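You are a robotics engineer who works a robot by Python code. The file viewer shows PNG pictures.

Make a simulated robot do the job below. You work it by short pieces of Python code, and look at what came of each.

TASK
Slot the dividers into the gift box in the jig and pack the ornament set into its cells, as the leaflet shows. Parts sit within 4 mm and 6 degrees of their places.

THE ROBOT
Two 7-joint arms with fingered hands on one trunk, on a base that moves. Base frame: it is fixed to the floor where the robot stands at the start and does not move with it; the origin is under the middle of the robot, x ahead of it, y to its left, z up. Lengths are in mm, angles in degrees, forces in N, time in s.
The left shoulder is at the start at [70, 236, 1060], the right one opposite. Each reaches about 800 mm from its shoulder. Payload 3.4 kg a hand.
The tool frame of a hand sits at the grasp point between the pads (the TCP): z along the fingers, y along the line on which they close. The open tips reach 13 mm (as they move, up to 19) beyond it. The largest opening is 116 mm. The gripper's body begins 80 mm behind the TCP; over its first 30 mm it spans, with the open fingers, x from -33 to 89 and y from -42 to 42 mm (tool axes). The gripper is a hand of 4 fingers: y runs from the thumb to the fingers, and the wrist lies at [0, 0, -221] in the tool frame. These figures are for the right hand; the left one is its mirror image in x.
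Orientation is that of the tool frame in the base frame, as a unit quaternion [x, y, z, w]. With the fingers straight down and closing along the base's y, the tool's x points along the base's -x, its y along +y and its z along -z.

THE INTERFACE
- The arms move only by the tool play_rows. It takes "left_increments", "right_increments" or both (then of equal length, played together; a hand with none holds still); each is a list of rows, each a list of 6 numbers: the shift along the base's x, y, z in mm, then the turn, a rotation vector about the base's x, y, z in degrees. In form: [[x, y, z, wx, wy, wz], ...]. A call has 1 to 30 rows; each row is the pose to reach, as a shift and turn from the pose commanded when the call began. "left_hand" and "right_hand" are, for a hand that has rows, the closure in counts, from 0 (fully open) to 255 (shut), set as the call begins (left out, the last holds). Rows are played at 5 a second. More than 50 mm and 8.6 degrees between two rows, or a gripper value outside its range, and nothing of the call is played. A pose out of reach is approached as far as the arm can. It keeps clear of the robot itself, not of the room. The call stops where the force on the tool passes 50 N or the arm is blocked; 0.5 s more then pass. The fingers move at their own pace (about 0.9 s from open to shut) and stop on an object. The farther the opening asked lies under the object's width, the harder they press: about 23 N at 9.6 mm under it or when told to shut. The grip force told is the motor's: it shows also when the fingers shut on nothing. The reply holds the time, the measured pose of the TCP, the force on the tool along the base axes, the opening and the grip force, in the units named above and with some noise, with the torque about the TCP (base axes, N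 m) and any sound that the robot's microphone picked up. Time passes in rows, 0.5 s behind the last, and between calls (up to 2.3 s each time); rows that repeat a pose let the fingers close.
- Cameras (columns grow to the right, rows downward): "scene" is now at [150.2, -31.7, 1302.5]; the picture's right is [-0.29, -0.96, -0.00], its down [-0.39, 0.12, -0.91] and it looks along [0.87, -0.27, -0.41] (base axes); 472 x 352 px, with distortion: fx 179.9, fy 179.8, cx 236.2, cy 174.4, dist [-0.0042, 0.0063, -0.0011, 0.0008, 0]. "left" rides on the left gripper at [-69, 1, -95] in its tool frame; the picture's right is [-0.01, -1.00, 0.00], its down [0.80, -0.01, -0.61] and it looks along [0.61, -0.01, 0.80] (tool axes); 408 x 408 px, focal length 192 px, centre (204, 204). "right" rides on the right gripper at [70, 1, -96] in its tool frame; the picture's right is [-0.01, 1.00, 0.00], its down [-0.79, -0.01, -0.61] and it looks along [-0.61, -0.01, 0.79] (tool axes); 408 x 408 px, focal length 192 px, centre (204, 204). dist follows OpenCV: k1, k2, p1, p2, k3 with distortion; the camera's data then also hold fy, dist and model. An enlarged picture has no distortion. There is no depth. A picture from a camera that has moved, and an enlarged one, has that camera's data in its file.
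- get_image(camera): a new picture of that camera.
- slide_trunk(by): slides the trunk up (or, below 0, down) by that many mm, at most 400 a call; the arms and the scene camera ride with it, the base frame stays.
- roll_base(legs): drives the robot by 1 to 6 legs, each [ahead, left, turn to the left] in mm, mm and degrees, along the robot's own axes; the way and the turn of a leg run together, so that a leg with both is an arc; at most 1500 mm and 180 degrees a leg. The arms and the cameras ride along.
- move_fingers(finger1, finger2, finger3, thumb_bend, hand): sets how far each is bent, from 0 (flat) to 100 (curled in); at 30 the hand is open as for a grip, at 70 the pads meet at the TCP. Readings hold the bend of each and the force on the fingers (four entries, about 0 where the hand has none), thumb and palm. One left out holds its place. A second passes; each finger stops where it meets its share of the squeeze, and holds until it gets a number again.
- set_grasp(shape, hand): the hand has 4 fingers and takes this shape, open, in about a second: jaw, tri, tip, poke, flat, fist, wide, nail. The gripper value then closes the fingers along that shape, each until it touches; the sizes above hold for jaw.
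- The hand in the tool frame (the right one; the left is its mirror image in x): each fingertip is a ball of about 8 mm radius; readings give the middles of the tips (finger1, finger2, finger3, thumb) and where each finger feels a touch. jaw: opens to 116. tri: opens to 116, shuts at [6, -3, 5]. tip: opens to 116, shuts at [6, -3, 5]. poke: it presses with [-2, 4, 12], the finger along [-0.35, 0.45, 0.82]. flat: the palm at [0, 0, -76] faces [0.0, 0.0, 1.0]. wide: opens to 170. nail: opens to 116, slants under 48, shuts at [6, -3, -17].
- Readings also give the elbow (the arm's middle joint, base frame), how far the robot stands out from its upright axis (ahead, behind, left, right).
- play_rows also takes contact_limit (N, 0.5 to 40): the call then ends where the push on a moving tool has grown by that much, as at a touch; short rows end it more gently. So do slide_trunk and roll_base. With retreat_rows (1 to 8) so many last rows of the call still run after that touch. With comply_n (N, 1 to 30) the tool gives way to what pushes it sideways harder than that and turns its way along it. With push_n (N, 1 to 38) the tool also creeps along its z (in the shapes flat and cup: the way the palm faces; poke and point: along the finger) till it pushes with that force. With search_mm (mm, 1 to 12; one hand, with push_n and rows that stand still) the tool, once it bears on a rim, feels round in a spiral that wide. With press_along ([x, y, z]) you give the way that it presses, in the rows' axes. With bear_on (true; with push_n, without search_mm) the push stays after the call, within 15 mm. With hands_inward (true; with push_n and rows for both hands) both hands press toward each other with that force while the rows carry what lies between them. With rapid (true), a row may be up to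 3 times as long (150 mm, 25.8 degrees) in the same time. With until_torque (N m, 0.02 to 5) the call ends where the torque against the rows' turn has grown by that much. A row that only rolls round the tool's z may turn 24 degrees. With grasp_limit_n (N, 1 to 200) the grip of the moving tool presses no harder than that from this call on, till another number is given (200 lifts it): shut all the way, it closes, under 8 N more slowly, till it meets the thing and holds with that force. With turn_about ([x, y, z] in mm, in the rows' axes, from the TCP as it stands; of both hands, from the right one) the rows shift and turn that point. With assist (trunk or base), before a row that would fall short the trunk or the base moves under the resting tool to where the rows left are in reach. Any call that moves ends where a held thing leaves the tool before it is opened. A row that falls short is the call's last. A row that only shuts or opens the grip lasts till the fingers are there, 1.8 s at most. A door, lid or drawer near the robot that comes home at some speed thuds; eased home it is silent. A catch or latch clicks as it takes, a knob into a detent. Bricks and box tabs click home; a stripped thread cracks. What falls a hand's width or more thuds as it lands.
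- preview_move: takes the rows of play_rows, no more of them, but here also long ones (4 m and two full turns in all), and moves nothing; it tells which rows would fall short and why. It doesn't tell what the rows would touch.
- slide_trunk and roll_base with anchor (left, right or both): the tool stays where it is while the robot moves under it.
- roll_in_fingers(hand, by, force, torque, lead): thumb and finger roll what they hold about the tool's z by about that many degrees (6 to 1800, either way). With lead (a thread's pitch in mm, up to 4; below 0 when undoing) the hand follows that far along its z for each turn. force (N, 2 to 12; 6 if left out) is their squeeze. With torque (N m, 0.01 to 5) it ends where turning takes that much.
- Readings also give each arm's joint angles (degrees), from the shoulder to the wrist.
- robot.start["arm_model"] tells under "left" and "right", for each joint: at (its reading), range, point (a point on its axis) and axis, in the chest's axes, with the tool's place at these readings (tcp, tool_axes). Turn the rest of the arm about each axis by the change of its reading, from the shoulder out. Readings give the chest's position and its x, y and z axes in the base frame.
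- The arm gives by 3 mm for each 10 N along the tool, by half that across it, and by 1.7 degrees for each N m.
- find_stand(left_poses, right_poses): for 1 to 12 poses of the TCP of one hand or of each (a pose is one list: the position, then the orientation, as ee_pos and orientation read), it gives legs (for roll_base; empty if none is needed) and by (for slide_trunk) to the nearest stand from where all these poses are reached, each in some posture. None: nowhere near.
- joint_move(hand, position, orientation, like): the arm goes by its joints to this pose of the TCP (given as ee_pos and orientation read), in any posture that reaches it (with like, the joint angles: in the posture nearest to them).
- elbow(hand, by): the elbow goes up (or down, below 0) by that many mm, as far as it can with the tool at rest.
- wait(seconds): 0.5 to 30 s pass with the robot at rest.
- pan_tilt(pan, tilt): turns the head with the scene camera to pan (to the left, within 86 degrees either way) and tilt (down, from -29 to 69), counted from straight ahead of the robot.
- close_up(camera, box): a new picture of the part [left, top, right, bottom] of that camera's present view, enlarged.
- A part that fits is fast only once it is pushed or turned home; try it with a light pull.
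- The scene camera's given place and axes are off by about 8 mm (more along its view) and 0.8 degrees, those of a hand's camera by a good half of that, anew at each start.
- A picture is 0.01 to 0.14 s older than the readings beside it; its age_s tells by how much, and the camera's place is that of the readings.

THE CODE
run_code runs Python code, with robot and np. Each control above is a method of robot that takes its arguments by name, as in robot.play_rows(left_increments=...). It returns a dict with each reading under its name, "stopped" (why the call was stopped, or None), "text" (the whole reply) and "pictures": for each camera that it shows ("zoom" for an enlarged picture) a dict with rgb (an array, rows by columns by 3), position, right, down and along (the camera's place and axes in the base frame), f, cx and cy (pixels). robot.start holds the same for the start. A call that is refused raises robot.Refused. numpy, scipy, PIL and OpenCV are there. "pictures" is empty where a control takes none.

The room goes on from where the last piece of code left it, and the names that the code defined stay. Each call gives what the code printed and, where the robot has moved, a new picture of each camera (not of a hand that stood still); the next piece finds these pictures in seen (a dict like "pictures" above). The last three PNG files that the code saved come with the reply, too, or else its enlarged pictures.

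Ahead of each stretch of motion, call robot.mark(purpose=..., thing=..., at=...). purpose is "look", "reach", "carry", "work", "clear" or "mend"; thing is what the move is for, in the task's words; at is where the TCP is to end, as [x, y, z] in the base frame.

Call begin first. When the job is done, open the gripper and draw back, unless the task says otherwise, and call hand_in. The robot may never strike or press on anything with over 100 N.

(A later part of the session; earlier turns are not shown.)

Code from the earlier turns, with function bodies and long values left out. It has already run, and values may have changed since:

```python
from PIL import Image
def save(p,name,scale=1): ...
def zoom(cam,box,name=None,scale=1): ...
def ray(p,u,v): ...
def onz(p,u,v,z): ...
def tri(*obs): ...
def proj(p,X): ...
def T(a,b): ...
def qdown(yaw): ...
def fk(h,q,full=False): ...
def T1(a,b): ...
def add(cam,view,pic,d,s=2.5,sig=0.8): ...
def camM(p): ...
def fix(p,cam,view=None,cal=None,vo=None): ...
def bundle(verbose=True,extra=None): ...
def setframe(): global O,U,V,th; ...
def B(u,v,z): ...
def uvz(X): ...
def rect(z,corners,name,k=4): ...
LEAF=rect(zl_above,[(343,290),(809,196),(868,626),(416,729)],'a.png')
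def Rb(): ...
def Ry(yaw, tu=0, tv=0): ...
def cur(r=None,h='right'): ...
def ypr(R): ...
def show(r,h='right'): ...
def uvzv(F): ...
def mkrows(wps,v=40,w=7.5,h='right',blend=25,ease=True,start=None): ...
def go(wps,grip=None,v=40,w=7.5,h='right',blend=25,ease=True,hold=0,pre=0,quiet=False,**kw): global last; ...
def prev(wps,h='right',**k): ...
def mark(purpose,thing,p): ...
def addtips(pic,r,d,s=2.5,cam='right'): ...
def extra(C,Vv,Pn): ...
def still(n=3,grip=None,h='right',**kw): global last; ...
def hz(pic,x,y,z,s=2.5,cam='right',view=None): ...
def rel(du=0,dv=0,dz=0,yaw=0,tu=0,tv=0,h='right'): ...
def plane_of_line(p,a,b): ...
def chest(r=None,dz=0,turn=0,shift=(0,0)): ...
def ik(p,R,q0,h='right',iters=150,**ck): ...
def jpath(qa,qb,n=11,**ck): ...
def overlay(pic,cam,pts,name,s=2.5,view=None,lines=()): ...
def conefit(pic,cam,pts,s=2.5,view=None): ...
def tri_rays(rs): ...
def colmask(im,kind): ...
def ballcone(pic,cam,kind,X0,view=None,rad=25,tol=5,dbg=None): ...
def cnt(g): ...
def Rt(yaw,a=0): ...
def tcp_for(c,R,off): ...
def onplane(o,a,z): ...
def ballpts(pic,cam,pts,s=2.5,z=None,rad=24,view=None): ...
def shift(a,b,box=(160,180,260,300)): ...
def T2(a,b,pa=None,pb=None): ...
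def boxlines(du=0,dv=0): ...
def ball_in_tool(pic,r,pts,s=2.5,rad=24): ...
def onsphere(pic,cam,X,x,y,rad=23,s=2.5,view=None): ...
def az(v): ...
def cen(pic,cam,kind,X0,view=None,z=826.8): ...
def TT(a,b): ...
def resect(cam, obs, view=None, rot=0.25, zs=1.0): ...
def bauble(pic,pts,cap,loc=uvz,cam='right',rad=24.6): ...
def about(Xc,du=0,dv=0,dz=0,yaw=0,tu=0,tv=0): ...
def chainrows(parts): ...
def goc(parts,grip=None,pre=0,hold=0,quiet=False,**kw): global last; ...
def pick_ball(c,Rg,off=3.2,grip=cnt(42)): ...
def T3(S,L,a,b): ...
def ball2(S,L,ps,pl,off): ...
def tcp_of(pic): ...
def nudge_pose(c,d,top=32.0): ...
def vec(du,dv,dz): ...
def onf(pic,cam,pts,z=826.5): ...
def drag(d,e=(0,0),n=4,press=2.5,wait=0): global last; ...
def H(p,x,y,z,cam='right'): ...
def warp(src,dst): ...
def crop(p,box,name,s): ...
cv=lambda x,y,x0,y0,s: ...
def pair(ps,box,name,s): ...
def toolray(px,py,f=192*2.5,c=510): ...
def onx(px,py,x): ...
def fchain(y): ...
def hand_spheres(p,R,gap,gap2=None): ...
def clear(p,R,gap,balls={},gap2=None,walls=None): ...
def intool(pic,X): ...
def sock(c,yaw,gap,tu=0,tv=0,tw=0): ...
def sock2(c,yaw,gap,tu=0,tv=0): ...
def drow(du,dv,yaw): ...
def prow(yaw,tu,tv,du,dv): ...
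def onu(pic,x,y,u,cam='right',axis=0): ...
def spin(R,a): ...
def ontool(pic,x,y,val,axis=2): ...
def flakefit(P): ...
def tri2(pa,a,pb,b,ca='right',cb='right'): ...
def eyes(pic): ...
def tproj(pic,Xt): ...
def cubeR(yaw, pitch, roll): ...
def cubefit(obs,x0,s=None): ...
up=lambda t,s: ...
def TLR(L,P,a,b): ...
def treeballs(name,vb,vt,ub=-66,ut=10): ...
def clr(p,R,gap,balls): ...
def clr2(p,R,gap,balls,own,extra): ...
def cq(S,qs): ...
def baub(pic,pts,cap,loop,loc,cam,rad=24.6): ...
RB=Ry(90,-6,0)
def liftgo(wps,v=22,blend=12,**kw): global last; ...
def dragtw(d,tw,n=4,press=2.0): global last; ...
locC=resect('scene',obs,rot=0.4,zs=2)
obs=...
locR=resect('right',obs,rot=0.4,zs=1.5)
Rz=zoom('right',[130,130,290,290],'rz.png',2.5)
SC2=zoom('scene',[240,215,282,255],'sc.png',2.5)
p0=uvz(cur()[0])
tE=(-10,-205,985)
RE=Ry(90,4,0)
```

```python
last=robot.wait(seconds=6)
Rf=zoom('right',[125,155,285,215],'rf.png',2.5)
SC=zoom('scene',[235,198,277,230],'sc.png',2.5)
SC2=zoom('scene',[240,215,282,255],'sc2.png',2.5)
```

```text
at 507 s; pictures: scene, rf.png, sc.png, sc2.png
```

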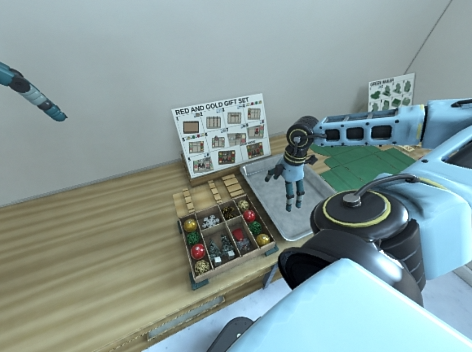

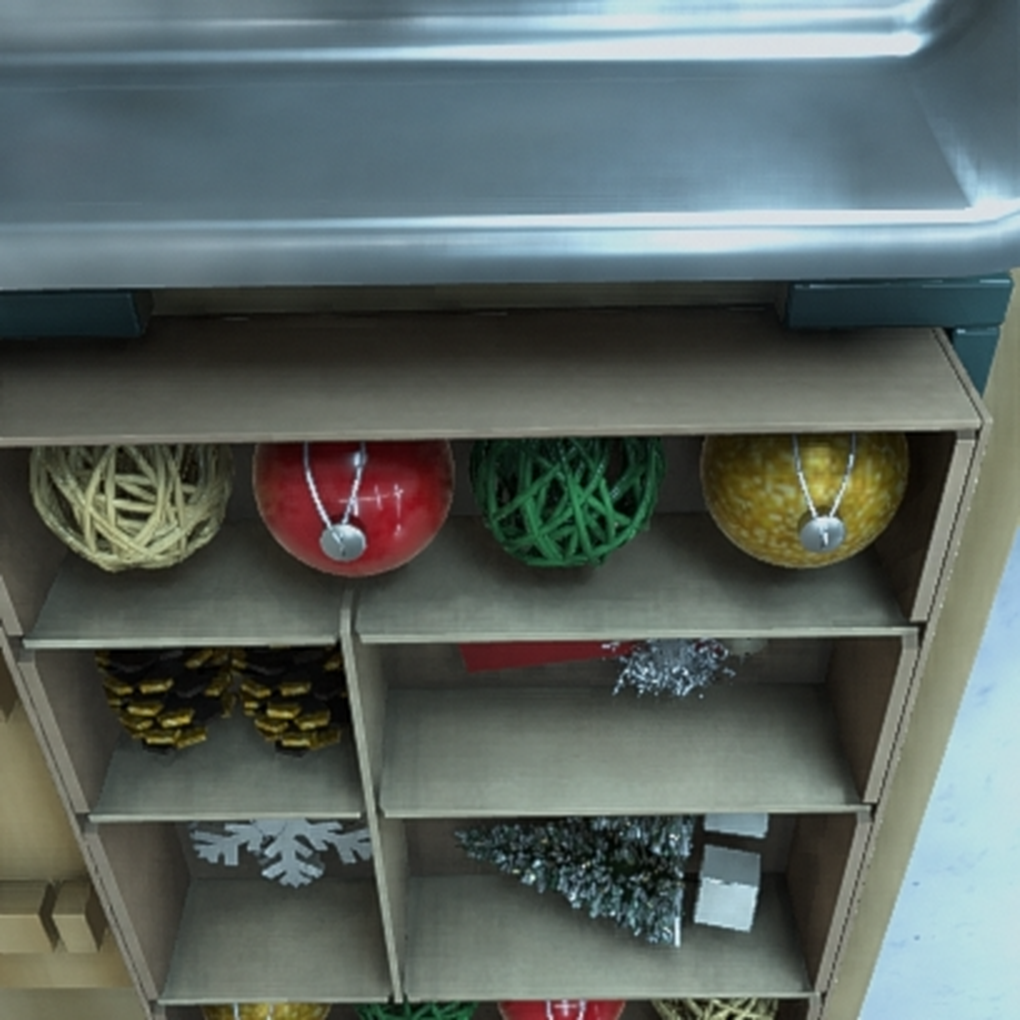

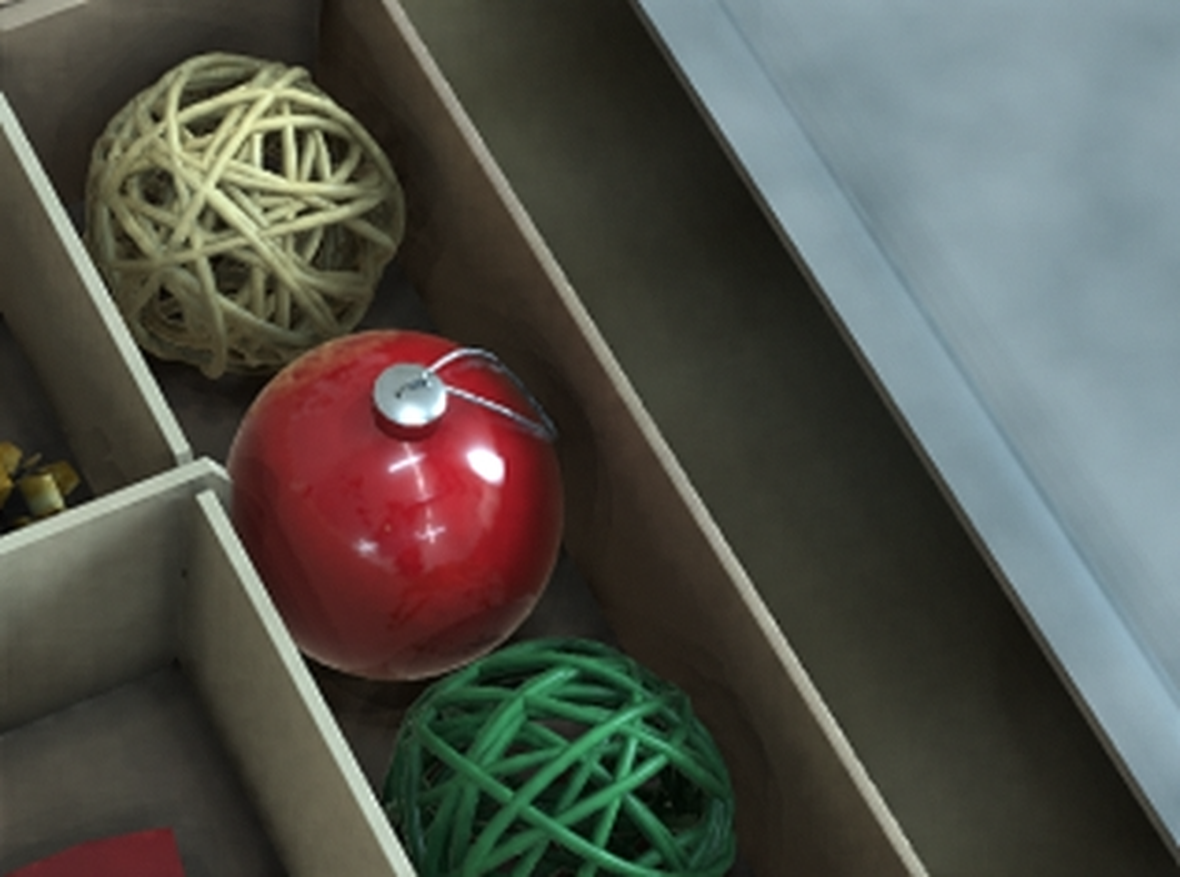

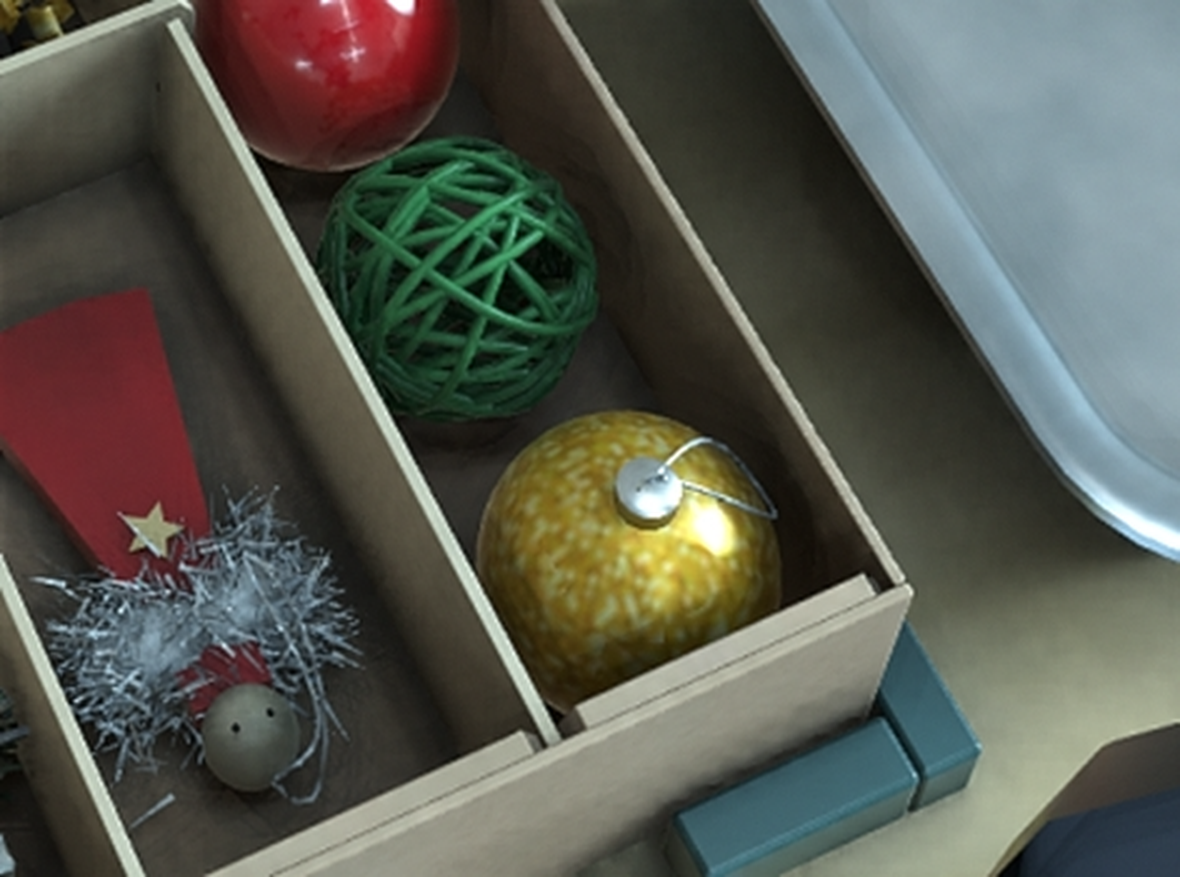

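```python
obs=[(Rf,30,644,(None,-80.6,853.8)),(Rf,335,640,(None,-80.6,853.8)),(Rf,365,639,(None,-80.6,853.8)),(Rf,905,632,(None,-80.6,853.8)),(Rf,95,818,(None,-13.7,853.8)),(Rf,860,808,(None,-13.7,853.8)),(Rf,165,1001,(None,80.7,853.8)),(Rf,805,996,(None,80.7,853.8)),
(Rf,346,625,(29.3,None,853.8)),(Rf,398,995,(29.3,None,853.8)),(Rf,958,440,(-107.2,None,854.2)),(Rf,912,615,(-107.2,None,854.2)),(Rf,812,985,(-107.2,None,854.2)),(Rf,35,660,(107.2,None,854.2)),(Rf,157,998,(107.2,None,854.2))]
locR=resect('right',obs,rot=0.4,zs=1.5)
print('hand cam: red, gold, straw, green')
baub(Rf,[(259,445),(253,480),(265,525),(300,562),(355,577),(410,560),(443,522),(455,480),(450,445)],(342,542),None,locR,'right')
baub(Rf,[(706,440),(702,475),(715,520),(755,557),(805,568),(860,550),(897,512),(910,470),(906,437)],(821,535),None,locR,'right')
baub(Rf,[(30,450),(32,495),(60,542),(110,571),(165,566),(210,541),(231,495),(233,450)],None,None,locR,'right',rad=24)
baub(Rf,[(478,442),(470,480),(485,528),(520,560),(570,568),(620,545),(655,508),(665,470),(661,440)],None,None,locR,'right',rad=24)
obs=[(SC,3,103,(None,-80.6,853.8)),(SC,183,453,(None,-80.6,853.8)),(SC,206,496,(None,-80.6,853.8)),(SC2,173,24,(None,-80.6,853.8)),(SC2,552,741,(None,-80.6,853.8)),(SC2,3,566,(None,-13.7,853.8)),(SC2,137,872,(None,-13.7,853.8)),(SC,5,546,(29.3,None,853.8)),(SC,195,470,(29.3,None,853.8)),(SC2,862,574,(-107.2,None,854.2)),(SC2,576,706,(-107.2,None,854.2)),(SC2,521,731,(-107.2,None,854.2)),(SC2,906,580,(None,-141.5,855.2)),(SC,5,31,(107.2,None,854.2))]
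locC=resect('scene',obs,rot=0.4,zs=2)
print('scene: red, gold')
baub(SC,[(227,475),(243,420),(285,368),(335,338),(395,329),(455,344),(555,450),(564,505),(555,570),(520,628),(470,664),(400,680),(335,668),(300,648)],(409,395),None,locC,'scene')
baub(SC2,[(477,555),(487,505),(515,460),(560,425),(620,410),(680,422),(770,530),(781,575),(778,608),(562,712)],(647,487),None,locC,'scene')
Z=zoom('scene',[172,192,284,292],'all.png',2.5)
Z2=zoom('scene',[170,90,275,180],'leaf.png',2.5)
print(type(LEAF), list(LEAF.keys())[:10] if isinstance(LEAF,dict) else None)
```

```text
box offset [-0.09, -2.44, 1.0, -0.22, -0.2, 0.28] rms 1.2
hand cam: red, gold, straw, green
free [  27.2 -108.7  825.6] floor [  26.9 -110.3] r 24.4 | lean +u 0.4 +v -3.6
free [ -82.8 -110.5  826.6] floor [ -82.4 -111.3] r 24.5 | lean +u 2.8 +v -1.7
free [  80.3 -112.9  828.6] floor [  80.5 -112.5] r 24.1
free [ -25.1 -107.1  822.2] floor [ -24.8 -111. ] r 23.5
box offset [-1.89, 0.56, 0.32, -0.02, -0.29, 0.77] rms 1.46
scene: red, gold
free [  25.8 -111.6  828.7] floor [  26.2 -111.9] r 24.6 | lean +u 0.0 +v -1.2
free [ -82.  -112.7  825.3] floor [ -82.9 -111.9] r 24.5 | lean +u 1.5 +v -0.8
<class 'numpy.ndarray'> None
at 507 s; pictures: all.png, leaf.png
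```

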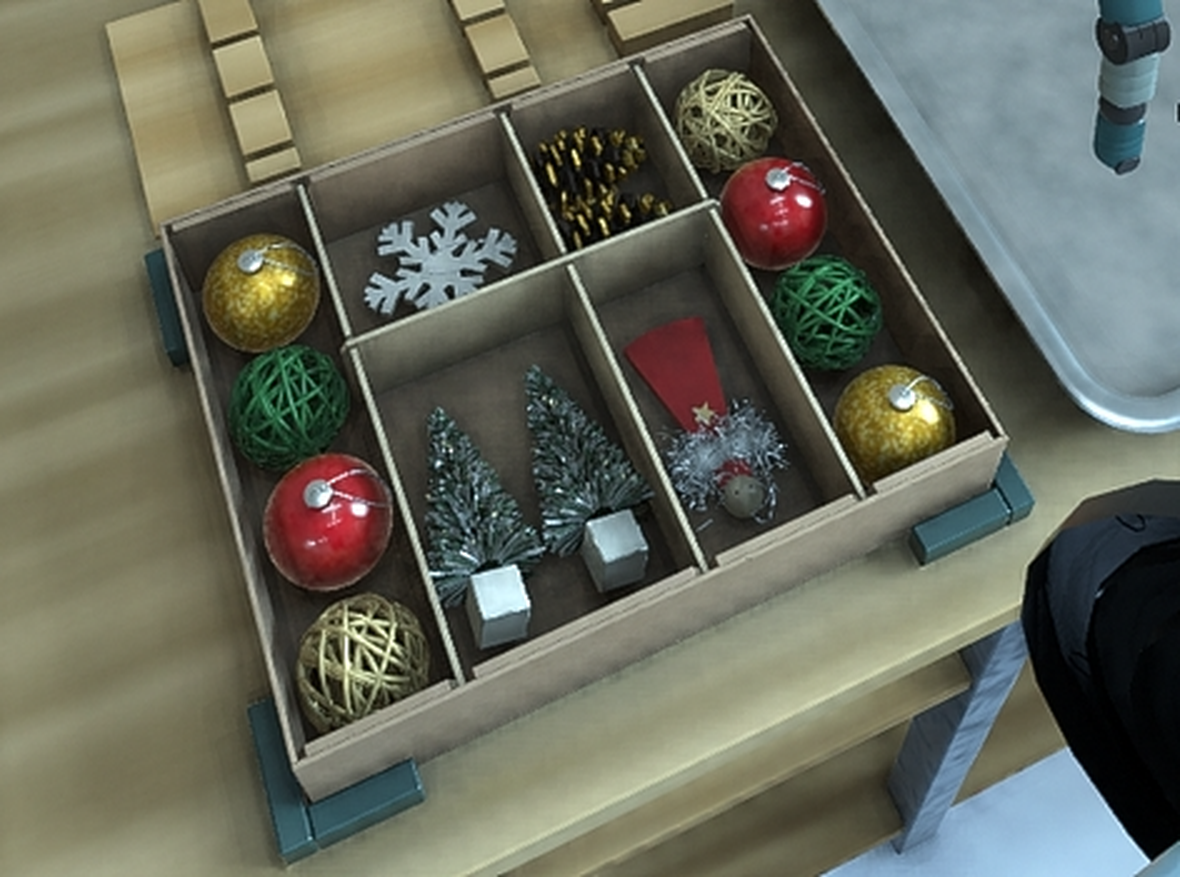

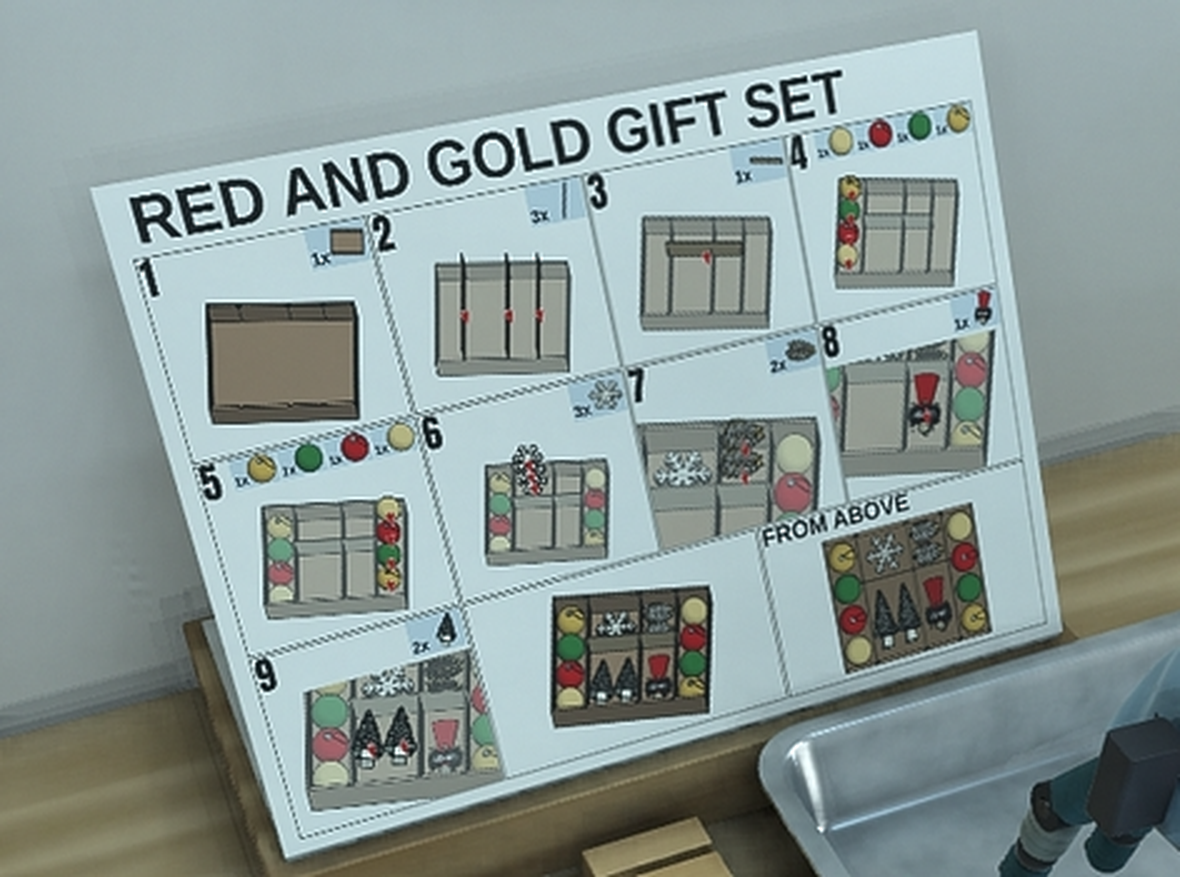

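```python
La=zoom('left',[235,90,345,200],'la.png',2.5)
Lb=zoom('left',[265,100,335,170],'lb.png',2.5)
Image.fromarray(np.clip(LEAF,0,255).astype(np.uint8)).save('leaf2.png'); print(LEAF.shape)
```

```text
(986, 1212, 3)
at 507 s; pictures: la.png, lb.png, leaf2.png
```

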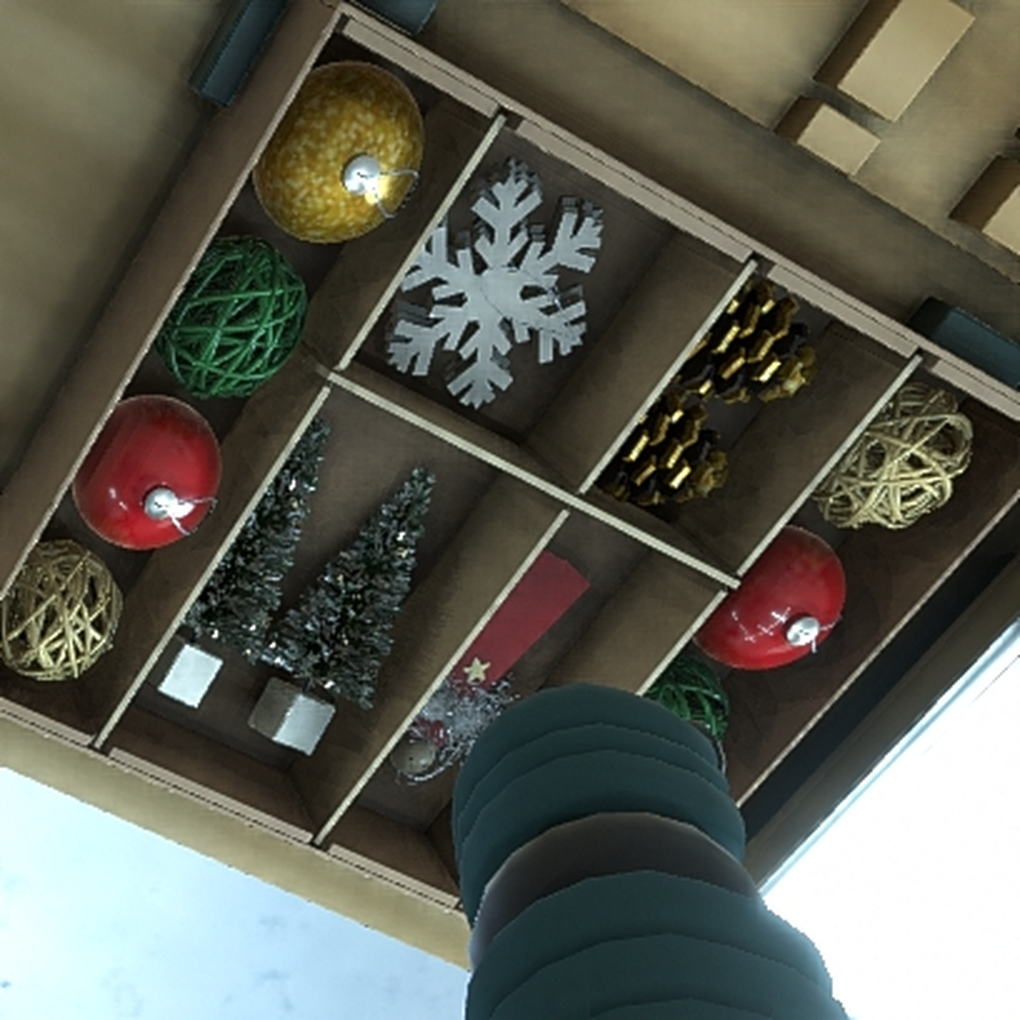

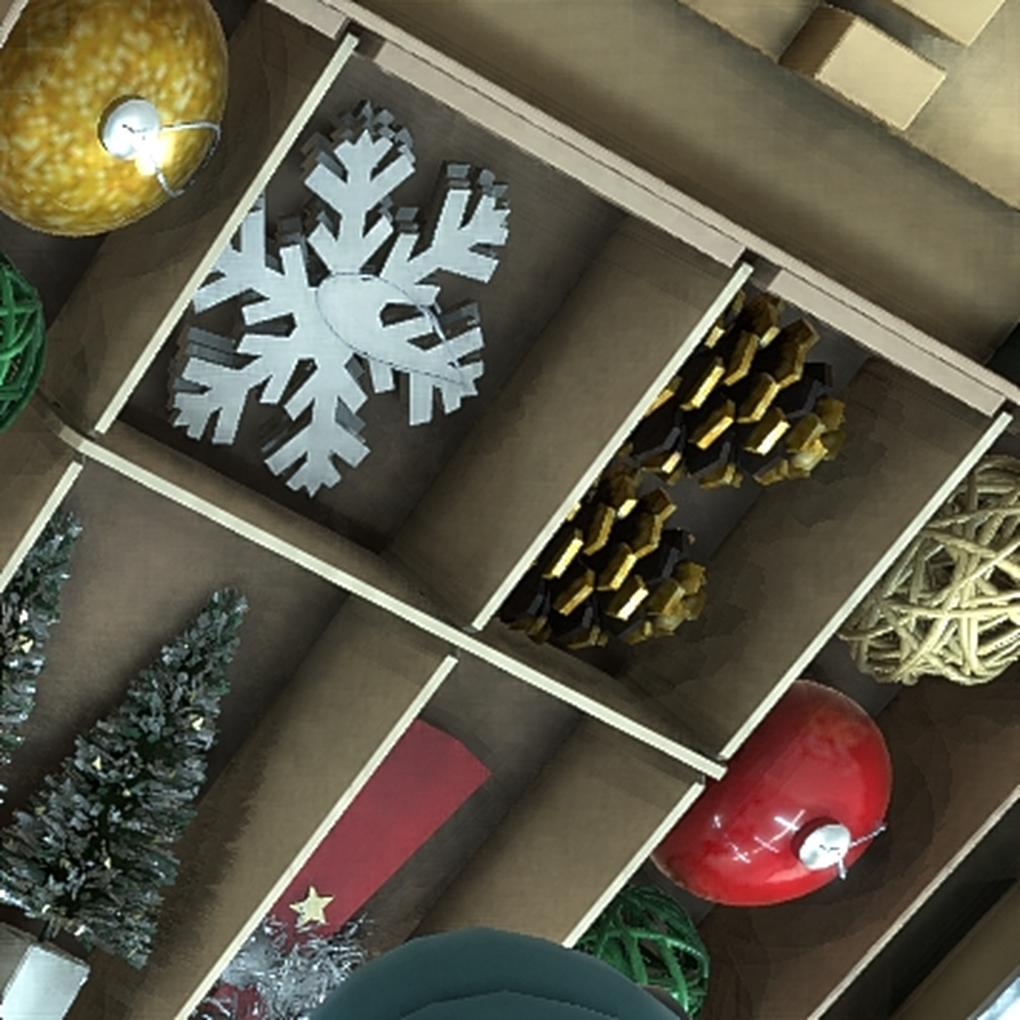

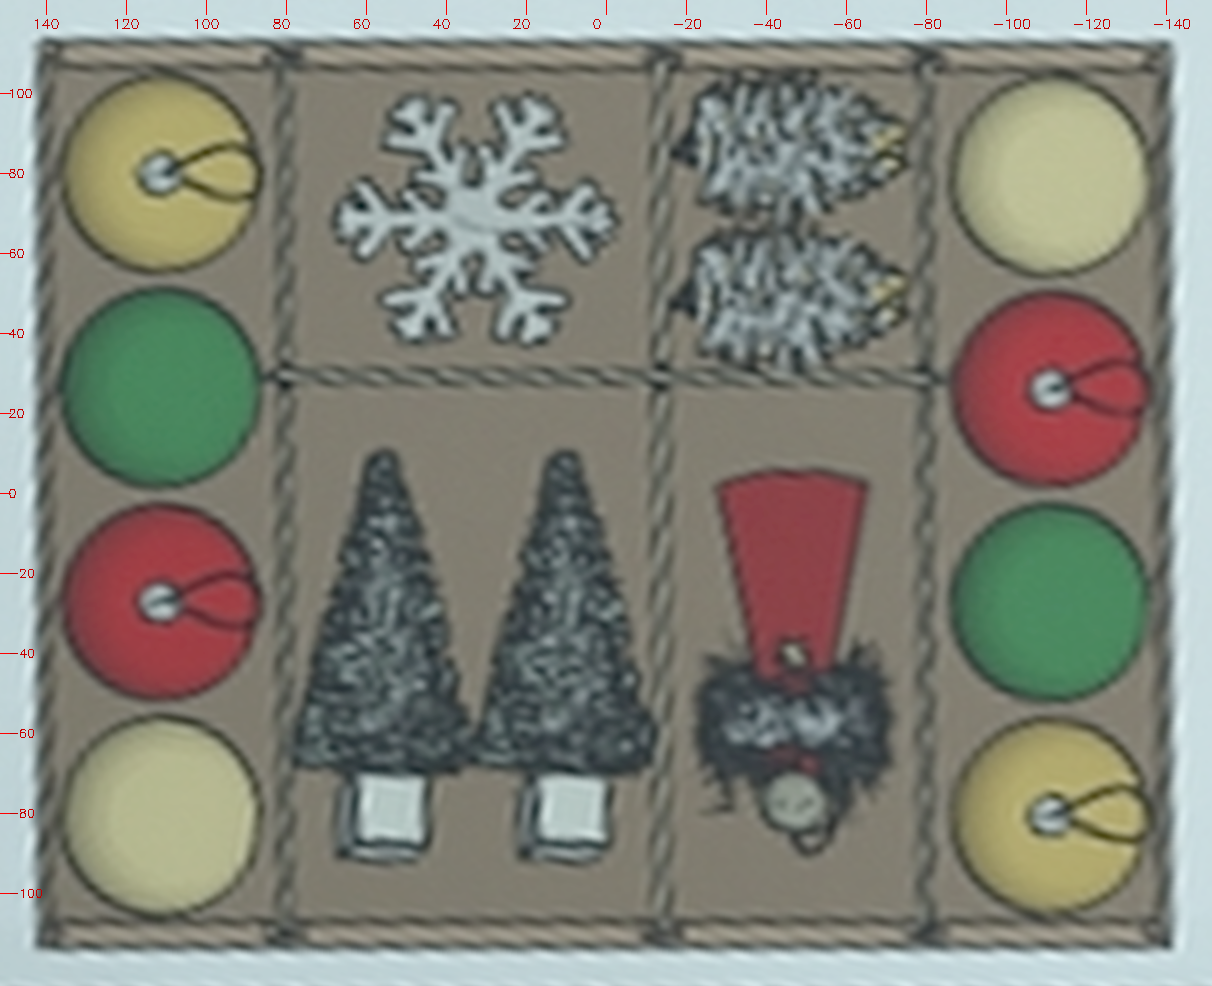

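Request:
hand_in()

```text
Handed in.
```

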